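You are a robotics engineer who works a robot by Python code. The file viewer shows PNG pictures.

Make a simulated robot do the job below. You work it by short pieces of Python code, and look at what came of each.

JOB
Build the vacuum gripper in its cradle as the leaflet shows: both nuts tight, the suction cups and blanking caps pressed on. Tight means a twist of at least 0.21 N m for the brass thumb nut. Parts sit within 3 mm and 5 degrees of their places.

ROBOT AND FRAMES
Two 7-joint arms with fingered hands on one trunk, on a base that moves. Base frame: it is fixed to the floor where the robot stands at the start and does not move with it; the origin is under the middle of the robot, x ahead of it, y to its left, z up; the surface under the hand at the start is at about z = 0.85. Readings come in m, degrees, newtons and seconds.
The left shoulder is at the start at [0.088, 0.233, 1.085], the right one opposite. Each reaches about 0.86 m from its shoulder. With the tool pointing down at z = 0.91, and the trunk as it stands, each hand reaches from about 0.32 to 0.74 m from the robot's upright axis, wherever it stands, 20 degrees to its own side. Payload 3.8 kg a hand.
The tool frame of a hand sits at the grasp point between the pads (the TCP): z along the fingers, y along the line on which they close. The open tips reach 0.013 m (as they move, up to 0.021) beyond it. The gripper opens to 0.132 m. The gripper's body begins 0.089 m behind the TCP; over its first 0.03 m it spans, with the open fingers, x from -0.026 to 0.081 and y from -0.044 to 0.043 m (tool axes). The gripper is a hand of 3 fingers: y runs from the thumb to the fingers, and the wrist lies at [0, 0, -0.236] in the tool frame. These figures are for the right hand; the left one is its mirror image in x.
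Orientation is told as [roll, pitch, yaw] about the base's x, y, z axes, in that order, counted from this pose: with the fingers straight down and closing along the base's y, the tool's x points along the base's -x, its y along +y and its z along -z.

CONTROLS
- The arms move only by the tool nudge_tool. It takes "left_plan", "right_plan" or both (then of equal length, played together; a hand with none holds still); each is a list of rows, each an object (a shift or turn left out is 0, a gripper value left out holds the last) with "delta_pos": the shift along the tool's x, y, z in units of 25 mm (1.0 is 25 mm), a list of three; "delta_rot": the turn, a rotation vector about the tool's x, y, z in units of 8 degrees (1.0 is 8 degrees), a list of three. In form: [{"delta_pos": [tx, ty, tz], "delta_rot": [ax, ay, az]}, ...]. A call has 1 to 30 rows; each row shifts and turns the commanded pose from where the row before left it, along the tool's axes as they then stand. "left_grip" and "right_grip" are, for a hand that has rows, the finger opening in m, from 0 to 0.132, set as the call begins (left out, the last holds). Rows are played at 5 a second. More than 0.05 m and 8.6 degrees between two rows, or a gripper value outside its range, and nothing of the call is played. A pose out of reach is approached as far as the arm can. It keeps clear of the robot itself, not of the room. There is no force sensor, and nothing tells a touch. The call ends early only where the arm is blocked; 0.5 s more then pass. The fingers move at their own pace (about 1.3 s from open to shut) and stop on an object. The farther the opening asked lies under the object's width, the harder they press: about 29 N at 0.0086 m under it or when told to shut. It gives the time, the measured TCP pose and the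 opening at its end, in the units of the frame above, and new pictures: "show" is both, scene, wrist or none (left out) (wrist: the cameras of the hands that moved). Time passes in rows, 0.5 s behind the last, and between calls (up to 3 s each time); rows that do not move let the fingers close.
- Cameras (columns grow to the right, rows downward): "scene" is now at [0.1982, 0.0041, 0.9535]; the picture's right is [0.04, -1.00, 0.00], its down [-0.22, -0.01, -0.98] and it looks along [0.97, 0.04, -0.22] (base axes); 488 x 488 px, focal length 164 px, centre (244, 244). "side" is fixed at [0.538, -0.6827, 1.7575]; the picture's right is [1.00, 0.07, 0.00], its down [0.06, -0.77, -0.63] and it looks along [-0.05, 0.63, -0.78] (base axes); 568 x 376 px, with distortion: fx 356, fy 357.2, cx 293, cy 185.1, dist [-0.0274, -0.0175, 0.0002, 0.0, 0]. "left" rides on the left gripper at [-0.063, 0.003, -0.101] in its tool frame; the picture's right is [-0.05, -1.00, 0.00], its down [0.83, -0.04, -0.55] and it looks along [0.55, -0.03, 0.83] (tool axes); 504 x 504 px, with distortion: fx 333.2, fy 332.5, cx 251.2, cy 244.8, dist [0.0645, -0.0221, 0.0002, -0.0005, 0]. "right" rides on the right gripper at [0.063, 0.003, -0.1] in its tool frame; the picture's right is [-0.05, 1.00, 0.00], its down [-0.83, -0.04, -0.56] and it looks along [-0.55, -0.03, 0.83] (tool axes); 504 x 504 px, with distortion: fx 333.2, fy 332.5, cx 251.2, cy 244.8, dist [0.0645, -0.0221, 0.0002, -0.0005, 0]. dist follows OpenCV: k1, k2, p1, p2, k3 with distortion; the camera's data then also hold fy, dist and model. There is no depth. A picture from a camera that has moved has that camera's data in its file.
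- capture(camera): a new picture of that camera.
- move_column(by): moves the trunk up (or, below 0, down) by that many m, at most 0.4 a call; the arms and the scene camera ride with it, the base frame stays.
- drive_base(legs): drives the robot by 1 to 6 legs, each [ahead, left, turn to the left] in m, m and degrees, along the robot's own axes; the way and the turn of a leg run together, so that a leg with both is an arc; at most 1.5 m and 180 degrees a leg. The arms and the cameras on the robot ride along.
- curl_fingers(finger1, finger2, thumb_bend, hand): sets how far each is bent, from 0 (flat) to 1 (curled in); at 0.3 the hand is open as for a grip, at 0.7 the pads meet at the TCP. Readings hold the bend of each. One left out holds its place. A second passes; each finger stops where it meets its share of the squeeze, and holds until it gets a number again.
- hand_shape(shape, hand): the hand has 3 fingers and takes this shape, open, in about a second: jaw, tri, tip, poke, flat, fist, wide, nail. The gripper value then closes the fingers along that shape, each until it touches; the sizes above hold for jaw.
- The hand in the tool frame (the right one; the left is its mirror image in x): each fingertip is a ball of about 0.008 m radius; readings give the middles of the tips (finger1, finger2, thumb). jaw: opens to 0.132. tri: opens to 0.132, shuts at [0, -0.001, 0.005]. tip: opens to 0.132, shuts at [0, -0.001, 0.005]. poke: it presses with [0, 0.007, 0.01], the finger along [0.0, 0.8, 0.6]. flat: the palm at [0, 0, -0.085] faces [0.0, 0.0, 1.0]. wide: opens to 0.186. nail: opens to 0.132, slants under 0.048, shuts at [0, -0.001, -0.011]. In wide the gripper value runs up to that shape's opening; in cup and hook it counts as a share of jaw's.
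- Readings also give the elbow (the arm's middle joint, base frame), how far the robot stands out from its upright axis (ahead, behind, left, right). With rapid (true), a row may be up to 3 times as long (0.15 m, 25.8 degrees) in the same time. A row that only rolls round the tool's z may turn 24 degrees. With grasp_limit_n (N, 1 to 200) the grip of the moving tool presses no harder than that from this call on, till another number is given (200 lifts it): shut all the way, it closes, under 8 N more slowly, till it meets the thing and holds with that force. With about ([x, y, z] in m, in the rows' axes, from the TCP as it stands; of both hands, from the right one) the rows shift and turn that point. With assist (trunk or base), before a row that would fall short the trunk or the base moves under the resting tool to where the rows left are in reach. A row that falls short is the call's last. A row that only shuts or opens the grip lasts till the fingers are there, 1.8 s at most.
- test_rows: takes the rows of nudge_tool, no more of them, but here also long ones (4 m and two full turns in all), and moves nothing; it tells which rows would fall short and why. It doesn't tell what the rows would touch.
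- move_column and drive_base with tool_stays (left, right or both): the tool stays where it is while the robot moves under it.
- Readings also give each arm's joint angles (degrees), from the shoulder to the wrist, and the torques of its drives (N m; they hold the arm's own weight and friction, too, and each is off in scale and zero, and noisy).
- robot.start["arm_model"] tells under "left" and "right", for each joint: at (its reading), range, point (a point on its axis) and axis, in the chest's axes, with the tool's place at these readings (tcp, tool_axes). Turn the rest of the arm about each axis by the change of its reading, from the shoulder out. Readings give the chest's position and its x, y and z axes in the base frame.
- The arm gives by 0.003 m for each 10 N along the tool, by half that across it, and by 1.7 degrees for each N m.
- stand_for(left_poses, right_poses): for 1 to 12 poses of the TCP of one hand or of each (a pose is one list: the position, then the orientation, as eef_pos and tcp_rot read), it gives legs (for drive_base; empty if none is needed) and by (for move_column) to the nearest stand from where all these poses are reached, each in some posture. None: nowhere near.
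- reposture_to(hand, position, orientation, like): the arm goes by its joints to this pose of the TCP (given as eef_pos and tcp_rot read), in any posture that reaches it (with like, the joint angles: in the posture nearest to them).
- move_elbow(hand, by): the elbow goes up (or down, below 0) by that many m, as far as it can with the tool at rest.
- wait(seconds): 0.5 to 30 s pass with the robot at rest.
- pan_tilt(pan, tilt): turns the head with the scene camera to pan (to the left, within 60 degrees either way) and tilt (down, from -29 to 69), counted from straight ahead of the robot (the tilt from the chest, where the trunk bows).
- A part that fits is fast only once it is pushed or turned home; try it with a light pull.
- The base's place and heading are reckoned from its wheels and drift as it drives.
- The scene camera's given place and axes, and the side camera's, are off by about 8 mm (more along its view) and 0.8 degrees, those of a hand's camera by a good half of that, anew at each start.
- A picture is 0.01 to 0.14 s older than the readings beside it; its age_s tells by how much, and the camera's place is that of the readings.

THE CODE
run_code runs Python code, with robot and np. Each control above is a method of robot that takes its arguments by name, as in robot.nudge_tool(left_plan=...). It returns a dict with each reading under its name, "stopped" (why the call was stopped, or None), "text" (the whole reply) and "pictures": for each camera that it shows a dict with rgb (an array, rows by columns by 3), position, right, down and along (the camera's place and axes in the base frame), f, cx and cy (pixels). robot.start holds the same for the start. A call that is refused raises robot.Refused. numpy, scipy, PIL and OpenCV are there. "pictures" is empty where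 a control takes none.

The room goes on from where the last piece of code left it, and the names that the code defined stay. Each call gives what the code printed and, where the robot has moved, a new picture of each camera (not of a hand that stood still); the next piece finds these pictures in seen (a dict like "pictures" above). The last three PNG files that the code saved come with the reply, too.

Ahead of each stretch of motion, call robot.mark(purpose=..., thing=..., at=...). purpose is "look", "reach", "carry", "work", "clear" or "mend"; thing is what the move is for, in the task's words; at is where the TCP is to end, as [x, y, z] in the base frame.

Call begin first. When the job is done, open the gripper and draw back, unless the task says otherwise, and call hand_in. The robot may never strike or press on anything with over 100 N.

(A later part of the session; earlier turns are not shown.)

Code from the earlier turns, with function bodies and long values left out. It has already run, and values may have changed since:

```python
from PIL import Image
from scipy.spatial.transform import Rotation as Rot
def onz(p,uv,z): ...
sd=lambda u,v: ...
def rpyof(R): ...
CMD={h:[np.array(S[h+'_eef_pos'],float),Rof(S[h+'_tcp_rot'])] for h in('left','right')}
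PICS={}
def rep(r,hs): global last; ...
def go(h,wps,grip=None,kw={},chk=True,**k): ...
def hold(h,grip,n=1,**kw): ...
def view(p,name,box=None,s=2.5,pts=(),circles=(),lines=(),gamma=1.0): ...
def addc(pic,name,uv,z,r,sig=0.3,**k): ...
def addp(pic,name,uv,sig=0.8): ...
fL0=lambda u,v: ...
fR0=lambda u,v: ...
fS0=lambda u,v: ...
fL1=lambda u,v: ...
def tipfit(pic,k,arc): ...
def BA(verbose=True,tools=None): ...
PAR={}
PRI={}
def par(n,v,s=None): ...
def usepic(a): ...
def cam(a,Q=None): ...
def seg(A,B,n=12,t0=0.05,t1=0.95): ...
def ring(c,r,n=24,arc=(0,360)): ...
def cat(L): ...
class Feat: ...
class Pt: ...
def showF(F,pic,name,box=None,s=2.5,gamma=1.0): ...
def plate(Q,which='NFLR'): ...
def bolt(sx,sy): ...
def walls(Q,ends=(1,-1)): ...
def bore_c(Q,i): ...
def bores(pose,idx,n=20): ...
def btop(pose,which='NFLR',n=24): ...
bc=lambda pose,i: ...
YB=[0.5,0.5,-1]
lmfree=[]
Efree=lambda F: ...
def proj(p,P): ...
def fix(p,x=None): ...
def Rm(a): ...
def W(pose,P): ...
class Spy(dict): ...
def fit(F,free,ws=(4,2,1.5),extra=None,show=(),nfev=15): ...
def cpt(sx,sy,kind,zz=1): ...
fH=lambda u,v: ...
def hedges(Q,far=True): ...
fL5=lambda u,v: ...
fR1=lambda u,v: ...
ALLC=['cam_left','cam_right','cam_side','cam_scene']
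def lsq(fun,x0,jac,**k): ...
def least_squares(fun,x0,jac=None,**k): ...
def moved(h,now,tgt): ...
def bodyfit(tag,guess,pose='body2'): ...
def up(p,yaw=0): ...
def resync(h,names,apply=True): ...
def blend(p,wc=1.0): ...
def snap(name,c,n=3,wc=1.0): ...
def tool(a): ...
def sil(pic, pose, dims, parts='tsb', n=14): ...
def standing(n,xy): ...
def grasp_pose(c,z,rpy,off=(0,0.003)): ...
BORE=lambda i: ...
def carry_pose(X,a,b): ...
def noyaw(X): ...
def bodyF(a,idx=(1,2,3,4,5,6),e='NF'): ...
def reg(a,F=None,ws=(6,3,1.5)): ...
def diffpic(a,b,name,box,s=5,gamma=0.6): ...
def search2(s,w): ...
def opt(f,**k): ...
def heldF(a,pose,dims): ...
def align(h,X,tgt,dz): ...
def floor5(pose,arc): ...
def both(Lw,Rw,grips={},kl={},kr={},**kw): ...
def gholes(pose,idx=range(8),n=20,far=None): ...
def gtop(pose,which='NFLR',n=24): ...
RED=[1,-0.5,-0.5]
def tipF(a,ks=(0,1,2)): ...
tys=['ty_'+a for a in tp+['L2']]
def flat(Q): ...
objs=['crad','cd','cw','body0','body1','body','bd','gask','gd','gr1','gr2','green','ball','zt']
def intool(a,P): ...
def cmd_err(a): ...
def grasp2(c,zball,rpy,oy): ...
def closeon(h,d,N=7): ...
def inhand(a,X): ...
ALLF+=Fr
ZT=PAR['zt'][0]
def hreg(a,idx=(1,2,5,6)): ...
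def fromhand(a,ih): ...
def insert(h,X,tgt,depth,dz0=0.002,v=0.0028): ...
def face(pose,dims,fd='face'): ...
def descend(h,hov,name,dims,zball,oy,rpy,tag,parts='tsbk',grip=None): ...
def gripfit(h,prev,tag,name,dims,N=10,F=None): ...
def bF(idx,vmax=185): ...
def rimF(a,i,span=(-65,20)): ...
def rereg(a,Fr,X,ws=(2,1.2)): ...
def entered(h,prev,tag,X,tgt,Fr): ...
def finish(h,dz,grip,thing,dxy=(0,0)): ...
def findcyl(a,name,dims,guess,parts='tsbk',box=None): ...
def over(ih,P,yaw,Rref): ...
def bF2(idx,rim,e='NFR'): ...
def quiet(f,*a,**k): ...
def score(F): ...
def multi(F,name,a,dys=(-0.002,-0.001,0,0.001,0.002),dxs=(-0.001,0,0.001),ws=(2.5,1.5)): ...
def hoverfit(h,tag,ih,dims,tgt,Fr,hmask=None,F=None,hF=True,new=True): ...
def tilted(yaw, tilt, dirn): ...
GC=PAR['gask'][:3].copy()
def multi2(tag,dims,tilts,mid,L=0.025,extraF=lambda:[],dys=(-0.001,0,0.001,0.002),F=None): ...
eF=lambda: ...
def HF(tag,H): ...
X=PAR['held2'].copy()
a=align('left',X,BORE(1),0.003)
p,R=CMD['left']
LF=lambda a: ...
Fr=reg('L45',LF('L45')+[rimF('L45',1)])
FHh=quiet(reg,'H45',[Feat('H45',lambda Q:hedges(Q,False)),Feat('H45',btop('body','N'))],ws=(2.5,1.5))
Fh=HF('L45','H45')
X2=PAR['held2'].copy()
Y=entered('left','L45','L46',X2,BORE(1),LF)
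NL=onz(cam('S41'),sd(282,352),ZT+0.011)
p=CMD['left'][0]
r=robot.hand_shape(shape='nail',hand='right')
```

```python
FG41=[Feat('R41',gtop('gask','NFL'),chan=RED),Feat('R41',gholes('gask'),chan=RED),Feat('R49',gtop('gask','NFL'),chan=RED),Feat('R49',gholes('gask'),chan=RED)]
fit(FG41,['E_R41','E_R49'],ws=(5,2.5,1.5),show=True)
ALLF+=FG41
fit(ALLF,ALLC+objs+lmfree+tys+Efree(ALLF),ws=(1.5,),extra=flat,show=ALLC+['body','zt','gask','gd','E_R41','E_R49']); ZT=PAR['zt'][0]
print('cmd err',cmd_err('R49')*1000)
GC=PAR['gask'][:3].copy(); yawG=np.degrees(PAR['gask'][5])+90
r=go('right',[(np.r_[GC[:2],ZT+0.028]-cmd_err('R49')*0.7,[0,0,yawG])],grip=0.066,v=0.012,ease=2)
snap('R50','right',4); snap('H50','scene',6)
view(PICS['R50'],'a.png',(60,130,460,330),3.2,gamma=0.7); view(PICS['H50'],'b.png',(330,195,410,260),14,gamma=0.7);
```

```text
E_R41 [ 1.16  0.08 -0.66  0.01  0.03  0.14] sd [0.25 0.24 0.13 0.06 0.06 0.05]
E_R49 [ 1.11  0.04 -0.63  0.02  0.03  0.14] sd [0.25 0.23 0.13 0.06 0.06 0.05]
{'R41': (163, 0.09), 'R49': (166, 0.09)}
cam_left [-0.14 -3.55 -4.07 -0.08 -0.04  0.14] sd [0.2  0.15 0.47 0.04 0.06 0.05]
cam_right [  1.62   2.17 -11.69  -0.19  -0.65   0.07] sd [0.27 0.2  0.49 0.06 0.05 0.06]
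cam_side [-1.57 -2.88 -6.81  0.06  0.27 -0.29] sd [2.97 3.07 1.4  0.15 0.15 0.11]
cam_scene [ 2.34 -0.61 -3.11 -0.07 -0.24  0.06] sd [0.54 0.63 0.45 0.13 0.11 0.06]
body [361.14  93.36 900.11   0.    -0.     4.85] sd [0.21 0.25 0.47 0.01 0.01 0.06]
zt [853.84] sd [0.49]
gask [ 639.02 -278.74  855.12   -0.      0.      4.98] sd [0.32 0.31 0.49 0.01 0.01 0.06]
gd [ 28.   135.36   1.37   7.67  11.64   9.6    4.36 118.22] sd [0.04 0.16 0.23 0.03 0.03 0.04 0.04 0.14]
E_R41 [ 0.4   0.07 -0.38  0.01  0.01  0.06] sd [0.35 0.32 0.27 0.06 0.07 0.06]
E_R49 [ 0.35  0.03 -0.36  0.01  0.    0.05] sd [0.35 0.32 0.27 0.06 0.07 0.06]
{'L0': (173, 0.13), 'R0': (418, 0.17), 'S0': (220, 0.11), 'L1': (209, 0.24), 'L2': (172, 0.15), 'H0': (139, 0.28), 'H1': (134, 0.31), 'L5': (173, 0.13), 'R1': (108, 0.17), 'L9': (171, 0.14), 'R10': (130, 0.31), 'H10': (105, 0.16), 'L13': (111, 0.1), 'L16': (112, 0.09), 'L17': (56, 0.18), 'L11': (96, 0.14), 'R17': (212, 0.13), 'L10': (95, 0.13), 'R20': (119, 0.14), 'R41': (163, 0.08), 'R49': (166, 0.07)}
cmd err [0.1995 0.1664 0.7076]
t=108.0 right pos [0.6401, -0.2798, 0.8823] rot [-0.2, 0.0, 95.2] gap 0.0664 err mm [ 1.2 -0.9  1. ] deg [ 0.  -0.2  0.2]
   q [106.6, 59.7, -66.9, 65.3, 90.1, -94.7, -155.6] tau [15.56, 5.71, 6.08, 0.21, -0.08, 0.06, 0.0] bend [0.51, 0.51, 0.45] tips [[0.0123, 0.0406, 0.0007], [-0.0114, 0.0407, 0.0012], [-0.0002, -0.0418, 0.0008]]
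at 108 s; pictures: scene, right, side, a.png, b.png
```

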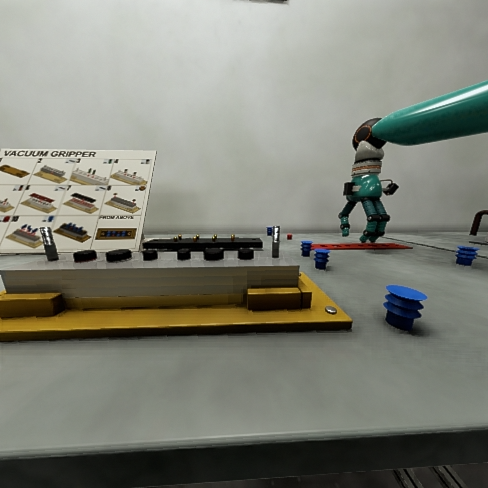

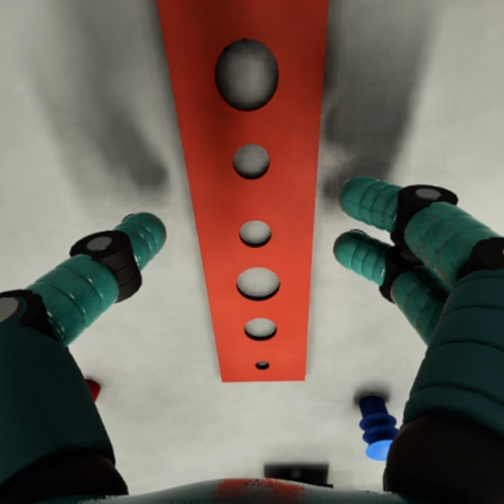

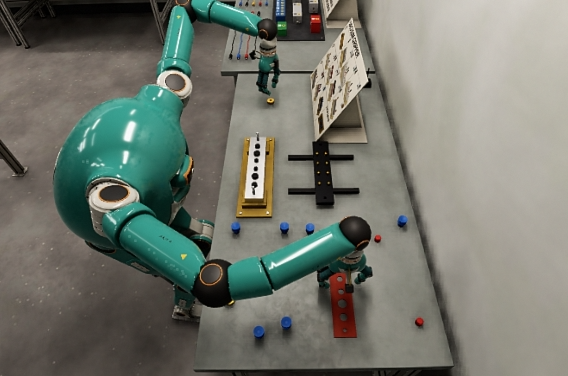

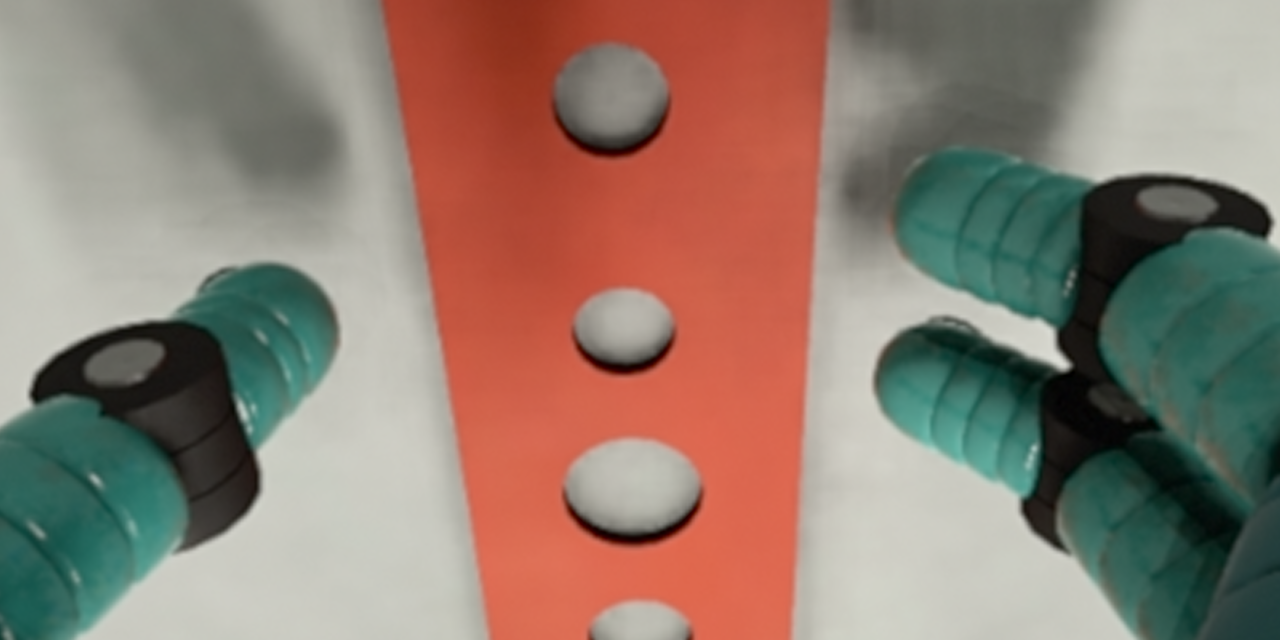

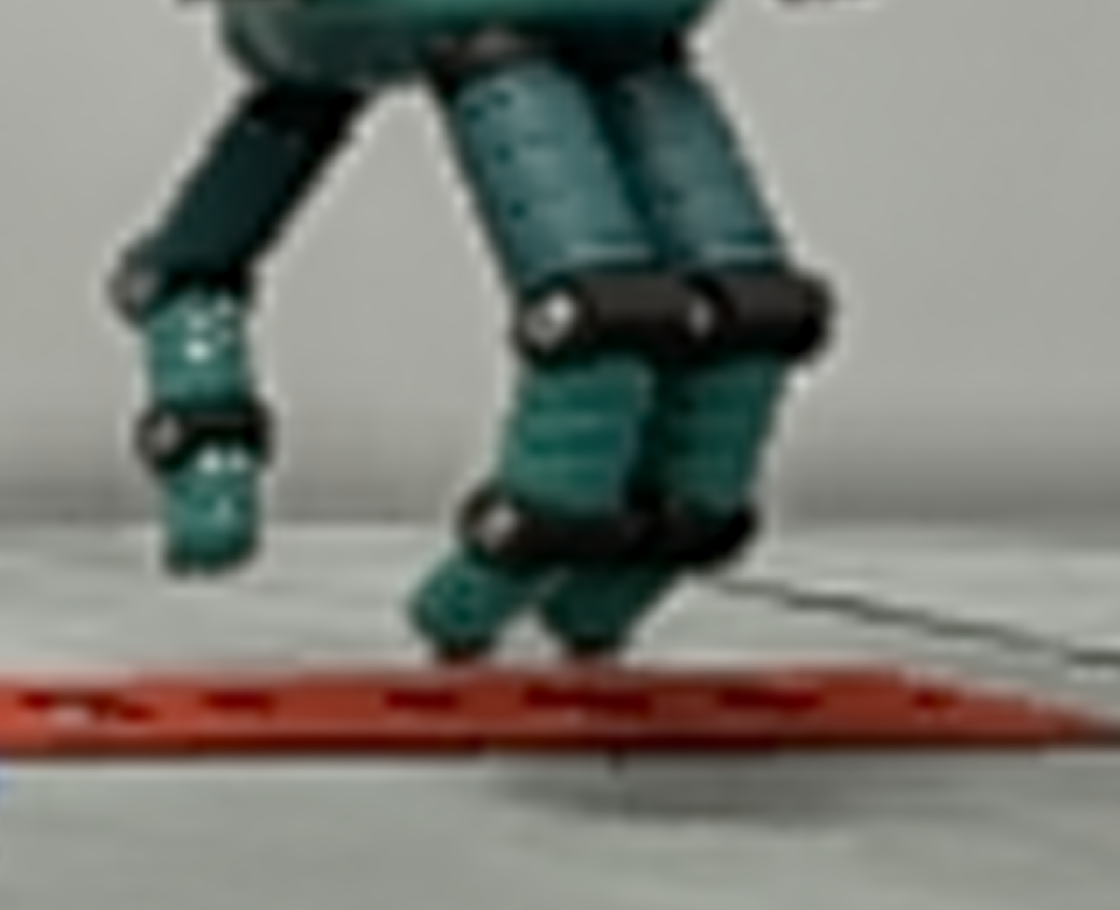

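```python
FGk=lambda a,pose='gask':[Feat(a,gtop(pose,'NFL'),chan=RED),Feat(a,gholes(pose),chan=RED)]
reg('R50',FGk('R50')); d=intool('R50',GC); print('gasket centre in tool',d*1000)
p,R=CMD['right']
r=go('right',[(p+R@[d[0],d[1],0]*[1,1,0]+[0,0,-0.014],None)],grip=0.05,v=0.008,ease=2)
snap('R51','right',4); snap('H51','scene',6)
F=reg('R51',FGk('R51')); print('gasket centre in tool',intool('R51',GC)*1000)
t,Q=tool('R51'); tips=[t+Q@v for v in PICS['R51']['tips']]; print(np.array(tips))
view(cam('R51'),'a.png',(90,130,430,330),3.8,gamma=0.7,pts=tips); view(cam('H51'),'b.png',(330,195,410,260),14,gamma=0.7,pts=tips);
```

```text
E_R50 [-0.36  0.55 -0.18  0.05  0.05 -0.13] sd [0.19 0.15 0.1  0.05 0.07 0.05]
{'R50': (166, 0.09)}
gasket centre in tool [-0.2523  0.7781 27.0376]
t=109.2 right pos [0.6385, -0.2776, 0.8679] rot [-0.2, 0.0, 95.2] gap 0.0502 err mm [0.4 1.1 0.6] deg [ 0.  -0.2  0.2]
   q [105.2, 59.6, -66.9, 66.1, 89.6, -93.4, -155.1] tau [15.46, 5.55, 6.19, 0.3, -0.09, 0.05, 0.01] bend [0.59, 0.59, 0.42] tips [[0.012, 0.0316, -0.0101], [-0.0121, 0.0317, -0.0103], [0.0001, -0.0332, -0.0099]]
E_R51 [-0.04  0.54 -0.3   0.05  0.06 -0.1 ] sd [0.17 0.13 0.09 0.04 0.07 0.05]
{'R51': (165, 0.1)}
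gasket centre in tool [ 0.8408 -0.4239 13.5124]
[[ 0.6081 -0.2927  0.8787]
 [ 0.6058 -0.2688  0.8788]
 [ 0.6715 -0.275   0.8786]]
at 109 s; pictures: scene, right, side, a.png, b.png
```

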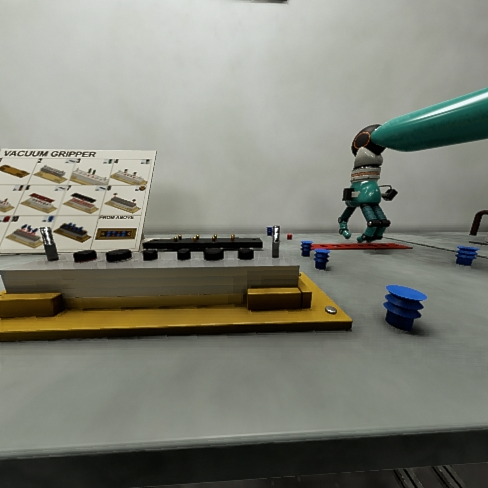

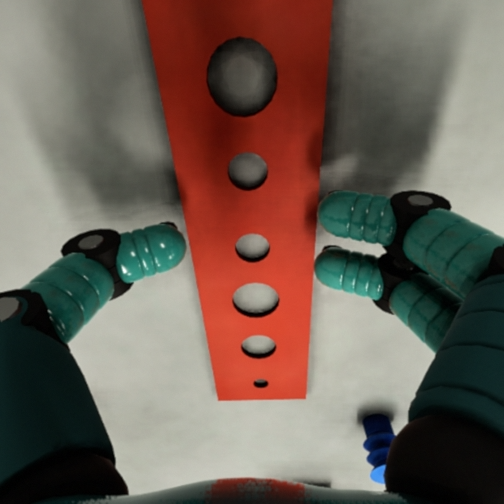

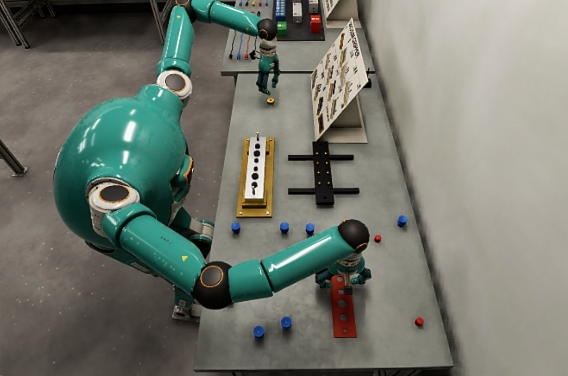

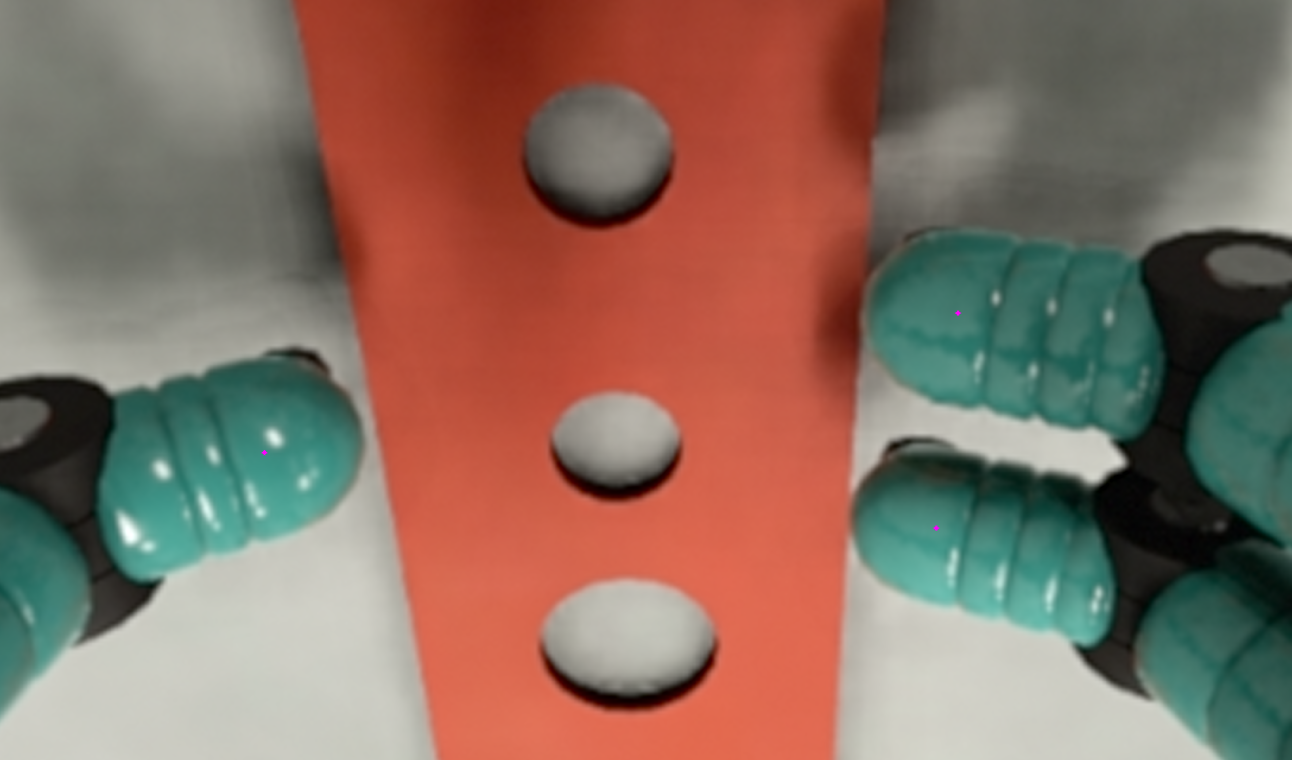

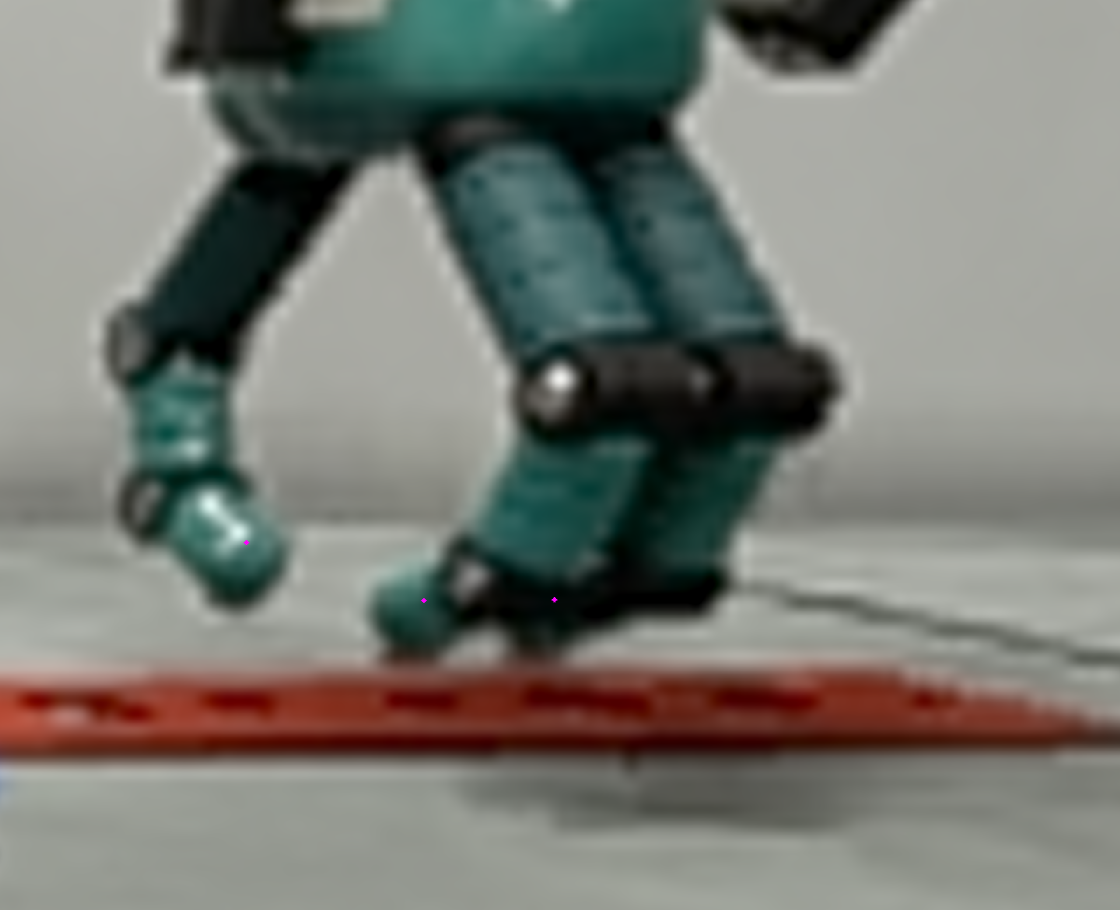

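```python
c=cam('R51')
for nm,uv,zz in(('thumb',(327,366),0.001),('thumb',(318,352),0.001),('f2',(884,452),-0.0005),('f1',(902,242),-0.0005)):
    P=onz(c,(90+uv[0]/3.8,130+uv[1]/3.8),t[2]-zz); print(nm,Q.T@(P-t)*1000)
par('gt',[0.002],0.003)
def gwall(Q): 
    d=Q['bd'];g=Q['gd']; return tuple(W(Q['gask'],a) for a in cat([ring([0,y,-Q['gt'][0]],r,12,(60,120)) for y,r in((d[3],g[3]),(d[4],g[4]),(-d[3],g[3]),(d[5],g[5]))]))
Fw=[Feat('R51',gwall,chan=[0,0.5,0.5])]; fit(Fw,['gt'],ws=(2.5,1.5),show=True)
showF(F+Fw,'R51','a.png',(140,140,390,370),5,gamma=0.7);
```

```text
thumb [  2.9598 -28.7632   1.088 ]
thumb [  4.638  -29.3654   1.0925]
f2 [-9.5034 28.1014 -0.5966]
f1 [14.5297 28.2591 -0.5586]
gt [3.32] sd [0.06]
{'R51': (44, 0.13)}
at 109 s; pictures: a.png
```

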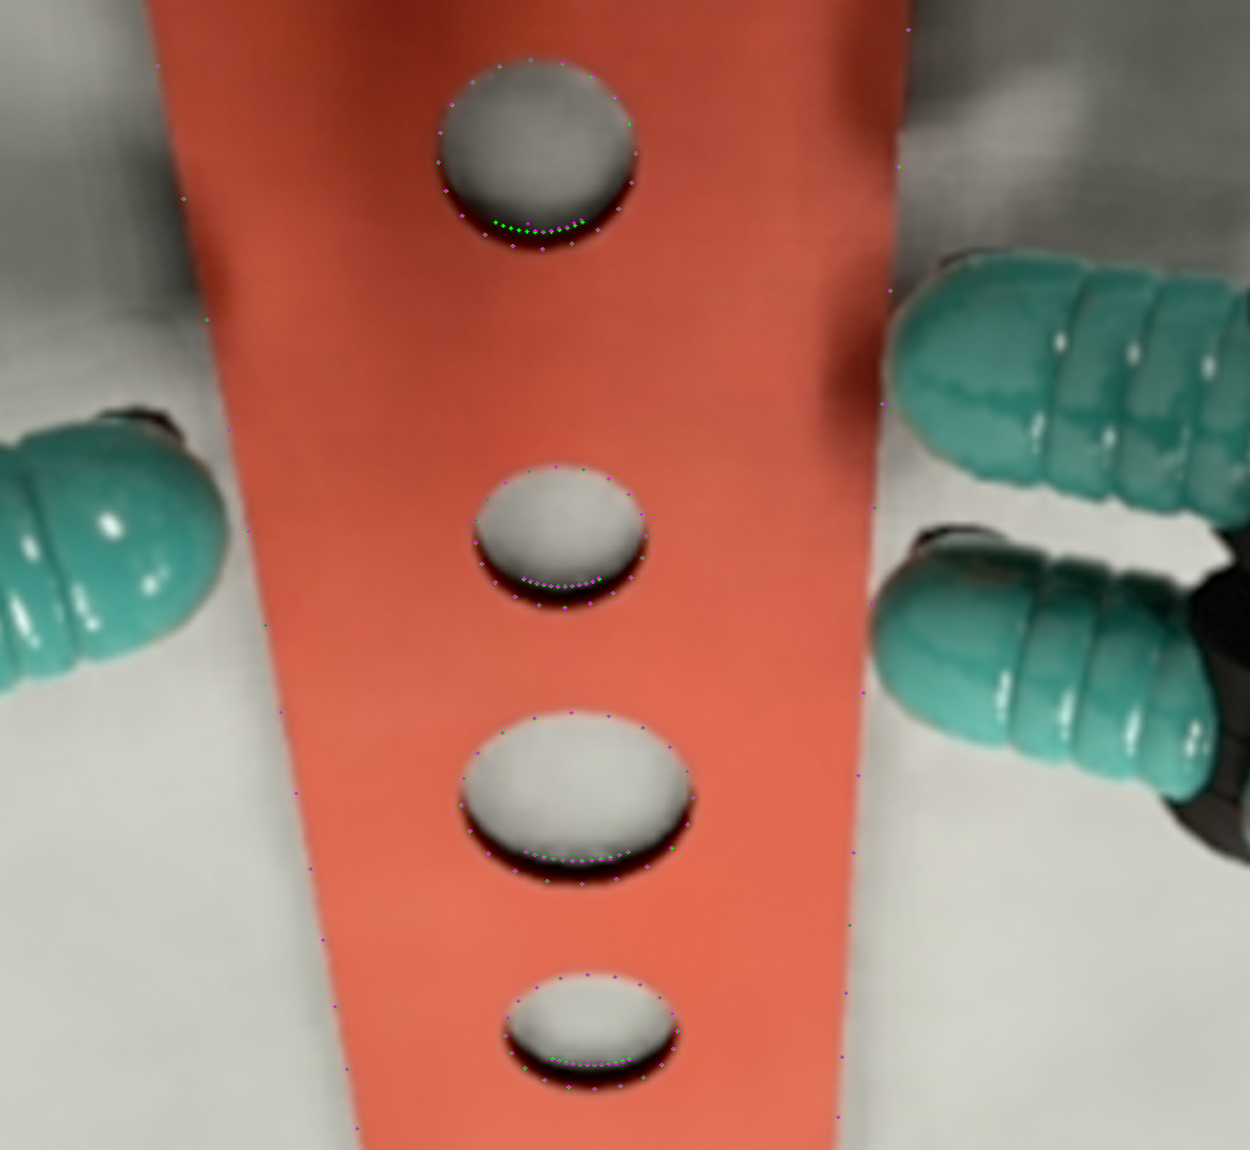

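```python
p,R=CMD['right']; d=intool('R51',GC); dz=0.8555-tool('R51')[0][2]
r=go('right',[(p+R@[d[0]*0.6,(d[1]+0.0003)*0.6,0]*[1,1,0]+[0,0,dz],None)],grip=0.055,v=0.004,ease=2)
snap('R52','right',4,wc=0); snap('H52','scene',6)
F=reg('R52',FGk('R52')); print('gasket centre in tool',intool('R52',GC)*1000,'cmd err',cmd_err('R52')*1000)
view(cam('R52'),'a.png',(90,130,430,330),3.8,gamma=0.7); view(cam('H52'),'b.png',(330,195,410,260),14,gamma=0.7);
```

```text
t=111.0 right pos [0.6374, -0.2781, 0.854] rot [-0.2, 0.0, 95.2] gap 0.0532 err mm [-0.8  1.1 -0.2] deg [ 0.  -0.2  0.2]
   q [103.8, 59.4, -66.9, 66.3, 89.0, -92.1, -155.1] tau [16.32, 6.68, 6.2, 0.54, -0.06, -0.03, 0.05] bend [0.56, 0.55, 0.42] tips [[0.0129, 0.0346, -0.0065], [-0.012, 0.0364, -0.0059], [0.0, -0.0351, -0.0078]]
E_R52 [-0.5  -0.26 -0.51  0.07  0.07 -0.15] sd [0.16 0.11 0.08 0.04 0.07 0.05]
{'R52': (165, 0.12)}
gasket centre in tool [ 0.1373 -0.7466 -0.518 ] cmd err [0.0651 0.496  0.3884]
at 111 s; pictures: scene, right, side, a.png, b.png
```

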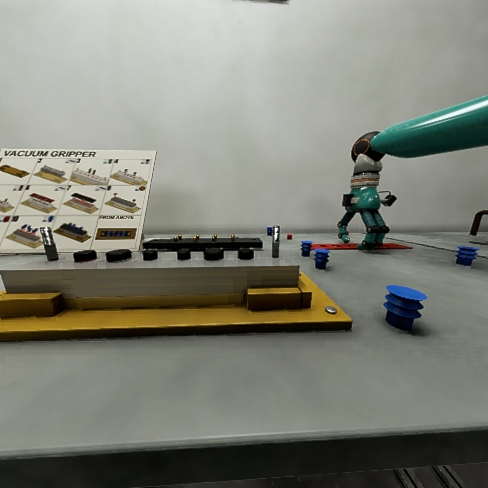

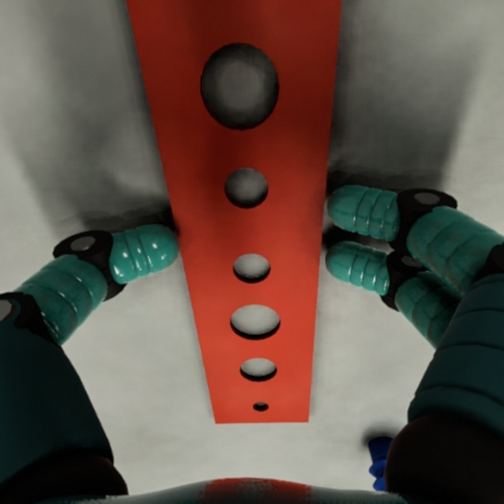

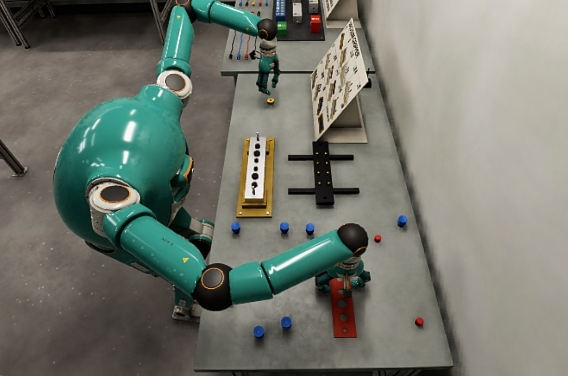

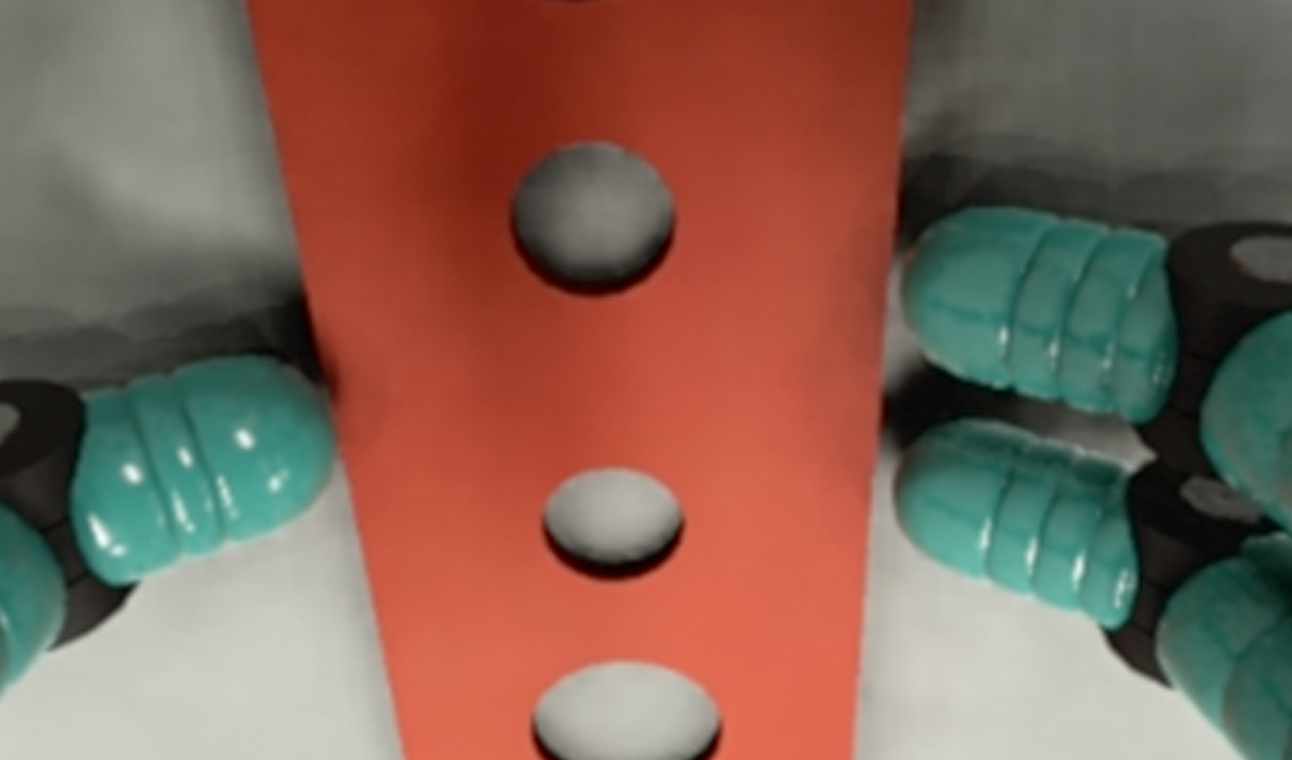

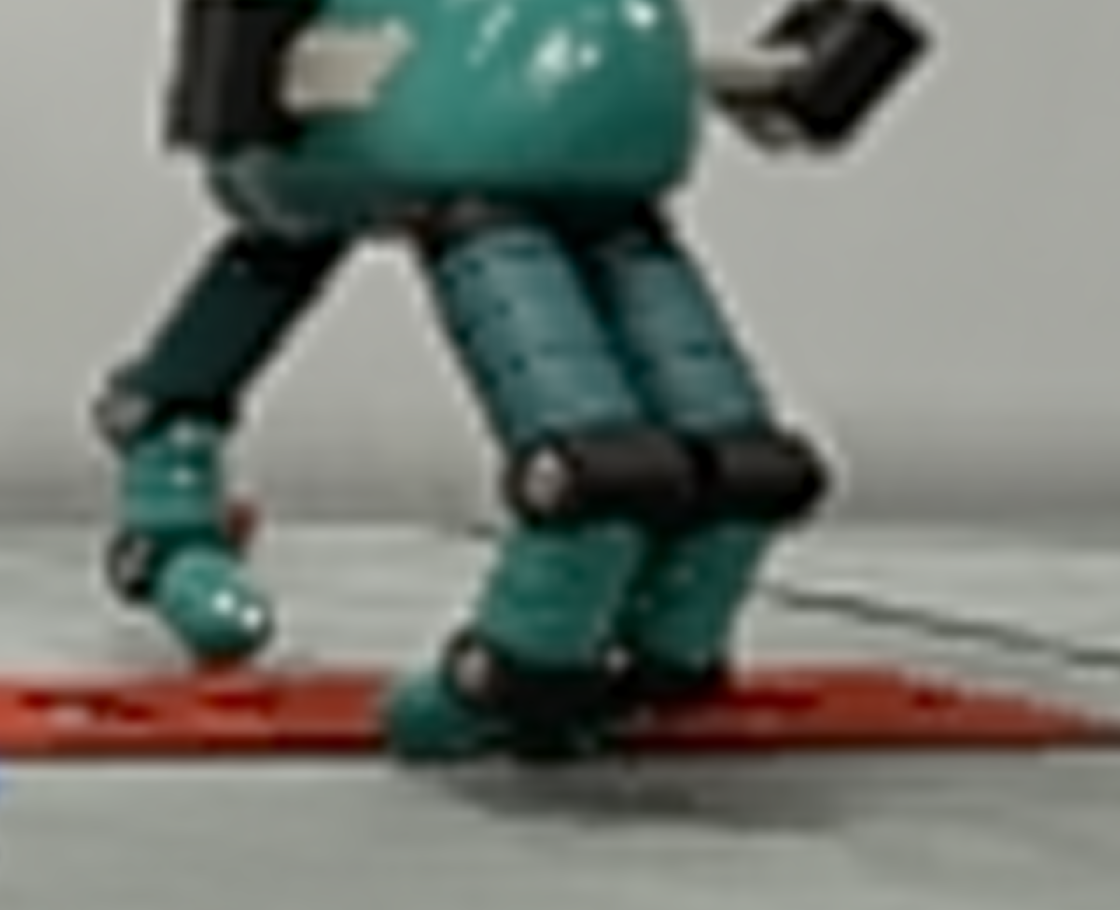

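```python
p,R=CMD['right']
r=go('right',[(p+R@[0,-0.0006,0]+[0,0,-0.0045],None)],v=0.002,ease=1)
snap('R53','right',4,wc=0)
F=reg('R53',FGk('R53')); print('gasket centre in tool',intool('R53',GC)*1000,'cmd err',cmd_err('R53')*1000)
view(cam('R53'),'a.png',(90,130,430,330),3.8,gamma=0.6);
```

```text
t=112.3 right pos [0.6385, -0.2778, 0.8523] rot [0.0, 0.2, 95.3] gap 0.0545 err mm [-0.3  1.3  2.6] deg [-0.2 -0.   0.3]
   q [103.7, 59.1, -66.9, 65.7, 89.0, -92.2, -155.5] tau [13.69, 4.77, 5.11, 0.06, -0.19, 0.53, 0.0] bend [0.55, 0.55, 0.42] tips [[0.0124, 0.0357, -0.0059], [-0.012, 0.0364, -0.0059], [0.0003, -0.036, -0.0078]]
E_R53 [-0.37 -0.46 -0.7  -0.02  0.01 -0.04] sd [0.15 0.1  0.08 0.04 0.07 0.05]
{'R53': (165, 0.11)}
gasket centre in tool [ 0.1122 -0.5711 -1.8875] cmd err [-0.357   0.4309  3.522 ]
at 112 s; pictures: scene, side, a.png
```

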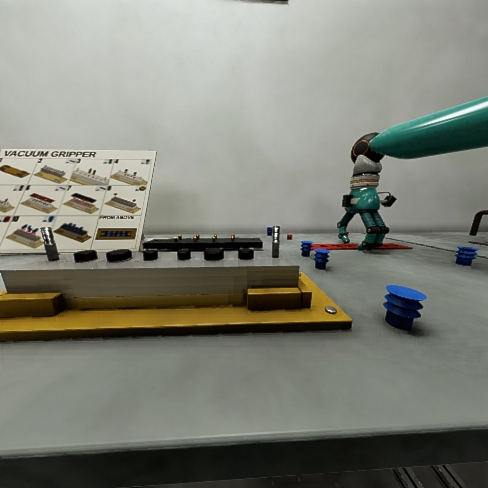

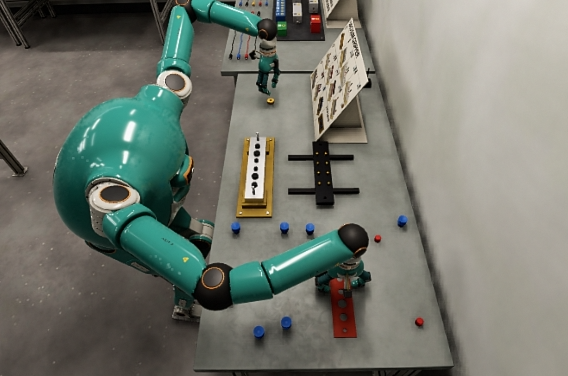

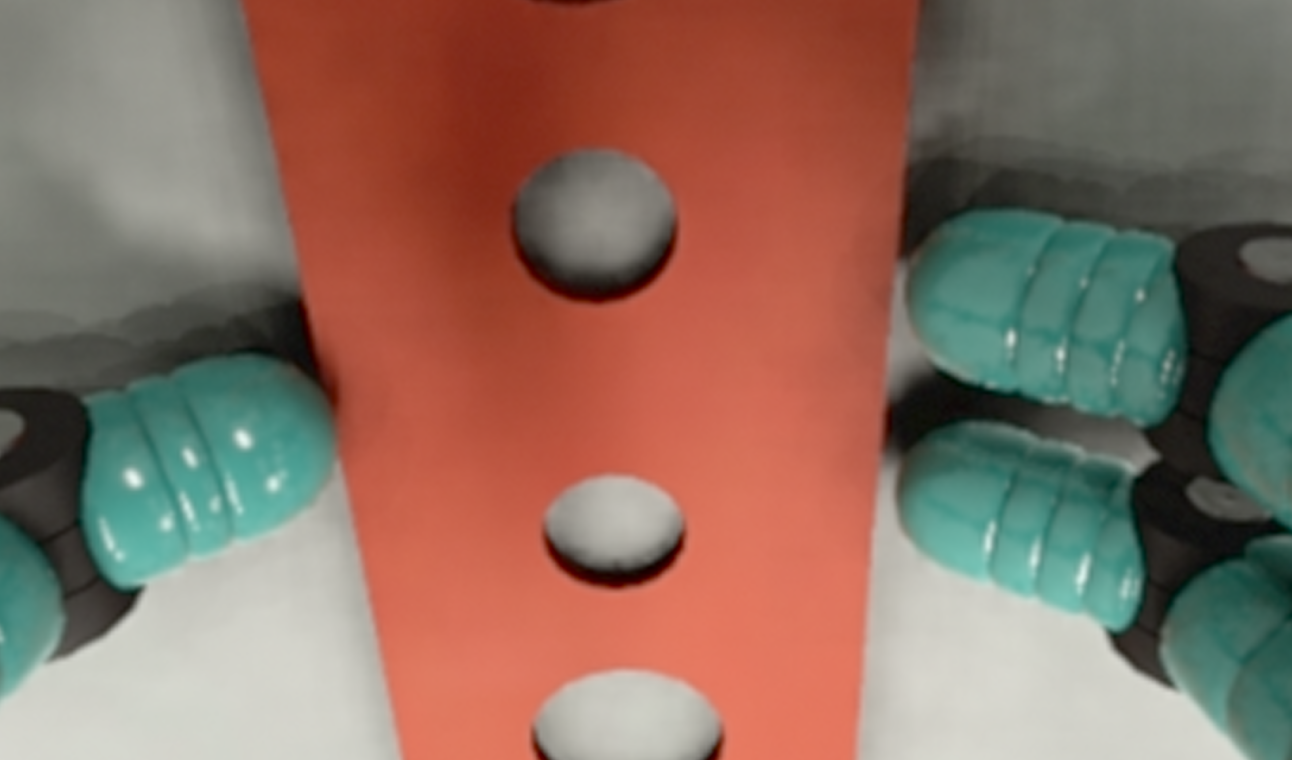

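```python
p,R=CMD['right']
r=go('right',[(p+[0,0,-0.002],None)],n=1)
r=hold('right',0.0,grasp_limit_n=12)
snap('R54','right',3,wc=0)
robot.mark(purpose='carry',thing='gasket',at=[0.361,0.093,0.905])
r=go('right',[(p+[0,0,0.022],None)],v=0.007,ease=1)
snap('R55','right',4); snap('H55','scene',4)
diffpic('R54','R55','a.png',(110,120,400,440),2.2,gamma=0.7); view(cam('H55'),'b.png',(300,195,430,270),9,gamma=0.7);
```

```text
t=112.9 right pos [0.6382, -0.2778, 0.8524] rot [-0.1, 0.0, 95.3] gap 0.0543 err mm [-0.6  1.3  4.7] deg [ 0.  -0.1  0.3]
   q [103.5, 59.3, -66.8, 66.1, 88.9, -91.9, -155.3] tau [11.55, 4.31, 3.95, 0.53, 0.02, 0.52, 0.02] bend [0.56, 0.56, 0.42] tips [[0.0121, 0.0335, -0.0064], [-0.0118, 0.0342, -0.0066], [0.0003, -0.036, -0.0078]]
t=113.6 right pos [0.6383, -0.2781, 0.8491] rot [-0.2, 0.1, 95.3] gap 0.0507 err mm [-0.5  1.   1.4] deg [-0.1 -0.2  0.3]
   q [103.3, 59.2, -66.9, 66.2, 88.8, -91.6, -155.2] tau [13.75, 5.5, 4.91, 0.13, -0.05, 0.1, -0.01] bend [0.58, 0.58, 0.42] tips [[0.0116, 0.0323, -0.0089], [-0.012, 0.0321, -0.0087], [-0.0004, -0.0348, -0.0088]]
t=115.1 right pos [0.6388, -0.2777, 0.8723] rot [-0.1, 0.1, 95.3] gap 0.0495 err mm [-0.   1.4  0.6] deg [-0.1 -0.1  0.3]
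   q [105.2, 59.6, -66.0, 66.0, 89.2, -94.2, -155.2] tau [16.38, 6.32, 6.36, 0.06, -0.1, 0.05, -0.01] bend [0.59, 0.59, 0.42] tips [[0.0122, 0.032, -0.0106], [-0.0123, 0.0314, -0.0099], [0.0002, -0.0332, -0.0096]]
at 115 s; pictures: scene, right, side, a.png, b.png
```

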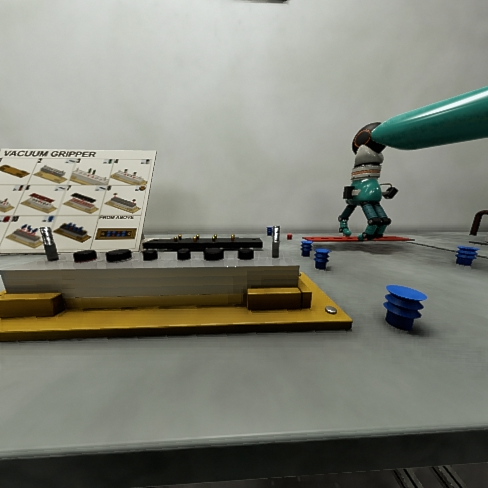

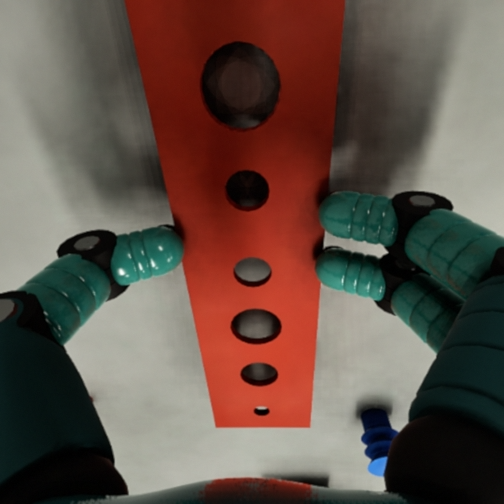

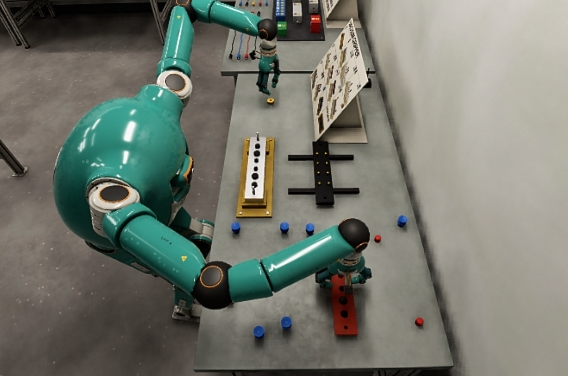

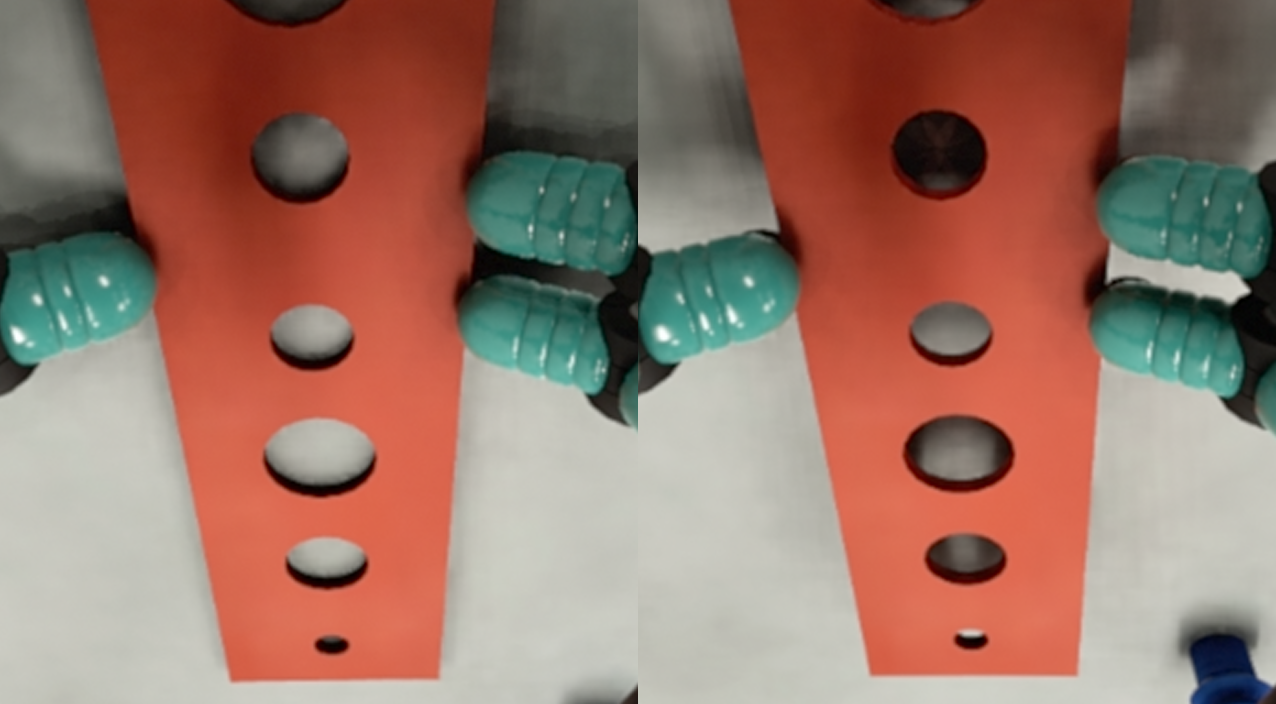

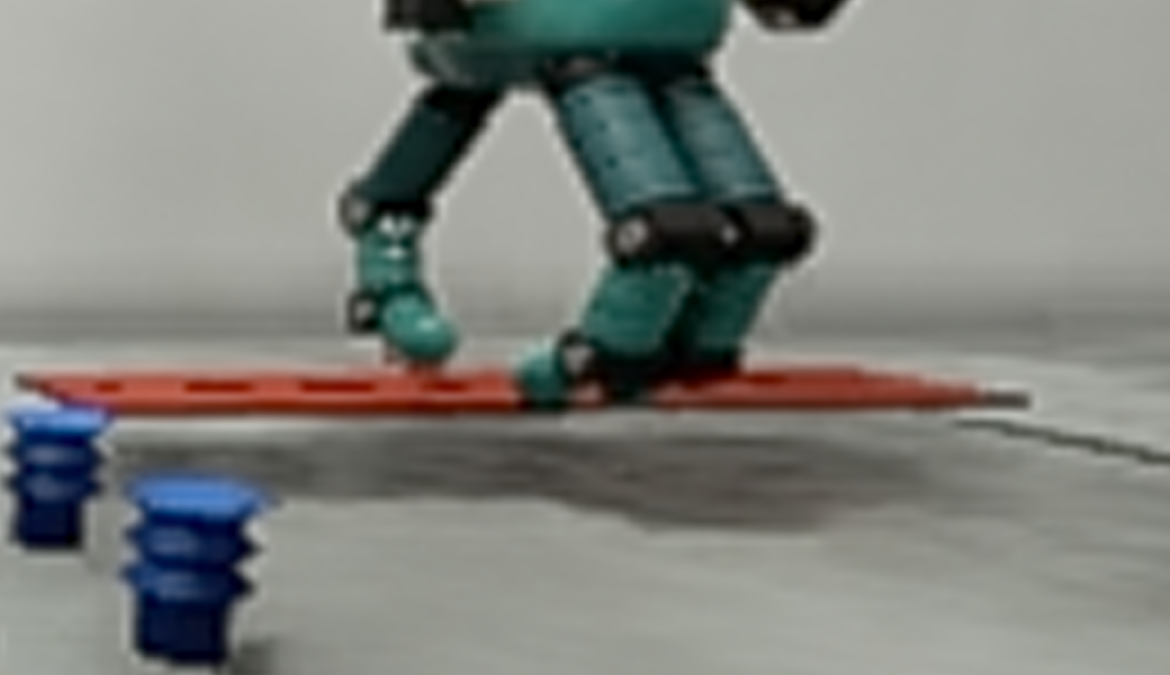

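```python
par('stud',[0.0039,0.1182,0.033,0.0028,0.0305],[.0005,.001,.003,.001,.003]) # r, y, top, face r, shoulder
def studF(a,s,parts='fs',zmin=0.002):
    C=cam(a)['position']
    def fn(Q):
        r,y,h,rf,hs=Q['stud']; X=Q['body']; c=Rm(X[3:]).T@(C-X[:3])-[0,s*y,0]; a0=np.arctan2(c[1],c[0]); L=[]
        if 'f' in parts: L.append(ring([0,s*y,h],rf,16))
        if 'b' in parts: L.append(ring([0,s*y,0],r,10,(np.degrees(a0)-70,np.degrees(a0)+80)))
        if 't' in parts: L.append(ring([0,s*y,h],rf,6,(np.degrees(a0)+140,np.degrees(a0)+236)))
        if 's' in parts:
            for k in(1,-1):
                u=np.array([np.cos(a0+k*np.pi/2),np.sin(a0+k*np.pi/2),0])*r+[0,s*y,0]; L.append(seg(u+[0,0,zmin],u+[0,0,0.029],10))
        return tuple(W(X,x) for x in cat(L))
    return Feat(a,fn)
PRI['E_R40']=(np.zeros(6),np.repeat([0.0005,0.0015],3))
Fs=LF('L45')+LF('L44')+[Feat(a,btop('body','NFR',50),mask=lambda uv:uv[:,1]<185) for a in('R33','R38')]+[Feat('R33',bores('body',[6])),Feat('H48',lambda Q:hedges(Q,False)),Feat('H48',btop('body','N'))]
Fst=[studF('L45',1,'fsb'),studF('L44',1,'sb'),studF('R33',-1,'fsb'),studF('R38',-1,'sb'),studF('H48',1,'s'),studF('H48',-1,'st')]
quiet(fit,Fs,['E_H48'],ws=(2.5,1.5)); fit(Fst,['stud'],ws=(5,3,1.5),show=True); fit(Fs+Fst,['stud']+Efree(Fs),ws=(1.5,),show=['stud'])
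Image.fromarray(np.hstack([showF(Fst,'L45',None,(180,105,250,200),8,0.7),showF(Fst,'R33',None,(75,35,155,130),8,0.7)])).save('a.png')
par('gh',PAR['gask']+[0,0,0.02,0,0,0],[.01,.01,.01,.05,.05,.05]); Fg_=FGk('R55','gh'); fit(Fg_,['gh'],ws=(6,3,1.5),show=True)
def rel(a,X): t,Q=tool(a); return Q.T@(X[:3]-t),Q.T@Rm(X[3:])
def tool_for(rl,Xt): R=Rm(Xt[3:])@rl[1].T; return Xt[:3]-R@rl[0],R
def obj_from(a,rl): t,Q=tool(a); return np.r_[t+Q@rl[0],Rot.from_matrix(Q@rl[1]).as_euler('xyz')]
rlG=rel('R55',PAR['gh']); print(rlG)
Xt=PAR['body']+[0,0,PAR['stud'][2]+0.003+0.005,0,0,0]; tg,Rt=tool_for(rlG,Xt); p,R=CMD['right']; print(tg,rpyof(Rt))
r=go('right',[(p+[-0.01,0.01,0.085],None),(tg+[0,0,0.025],Rt),(tg,Rt)],v=0.035,vend=0.008,blend=[0.05,0.015],ease=3)
snap('R56','right',6); snap('H56','scene',4); snap('S56','side',4)
view(PICS['R56'],'b.png',s=2.2,gamma=0.8); view(PICS['H56'],'c.png',(0,180,330,300),4,gamma=0.7);
```

```text
stud [  3.92 118.2   34.46   3.01  30.5 ] sd [0.02 0.02 0.12 0.04 3.  ]
{'L45': (31, 0.99), 'L44': (27, 0.26), 'R33': (45, 0.33), 'R38': (28, 0.32), 'H48': (46, 0.54)}
stud [  3.92 118.34  34.85   2.98  30.5 ] sd [0.02 0.04 0.15 0.04 3.  ]
{'L45': (69, 0.16), 'L44': (69, 0.19), 'R33': (98, 0.12), 'R38': (49, 0.16), 'H48': (148, 0.19)}
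gh [ 638.85 -278.91  875.74    0.08    1.      4.94] sd [0.03 0.05 0.09 0.04 0.24 0.03]
{'R55': (156, 0.13)}
(array([ 0.0004, -0.0004, -0.0033]), array([[ 0.0039, -1.    ,  0.0027],
       [-0.9998, -0.004 , -0.019 ],
       [ 0.019 , -0.0026, -0.9998]]))
[0.3608 0.0938 0.9396] [-1.0902  0.1543 95.0804]
t=119.7 right pos [0.3587, 0.0942, 0.9385] rot [-1.2, 0.2, 95.1] gap 0.0495 err mm [-2.1  0.4 -1.1] deg [-0.  -0.1  0. ]
   q [124.3, 25.9, -67.2, 103.2, 99.1, -96.6, -79.7] tau [13.98, 4.93, 7.3, -0.97, -0.01, -0.04, -0.06] bend [0.59, 0.59, 0.42] tips [[0.0122, 0.032, -0.0106], [-0.0125, 0.0317, -0.0096], [0.0002, -0.0332, -0.0096]]
at 120 s; pictures: scene, right, side, a.png, b.png, c.png
```

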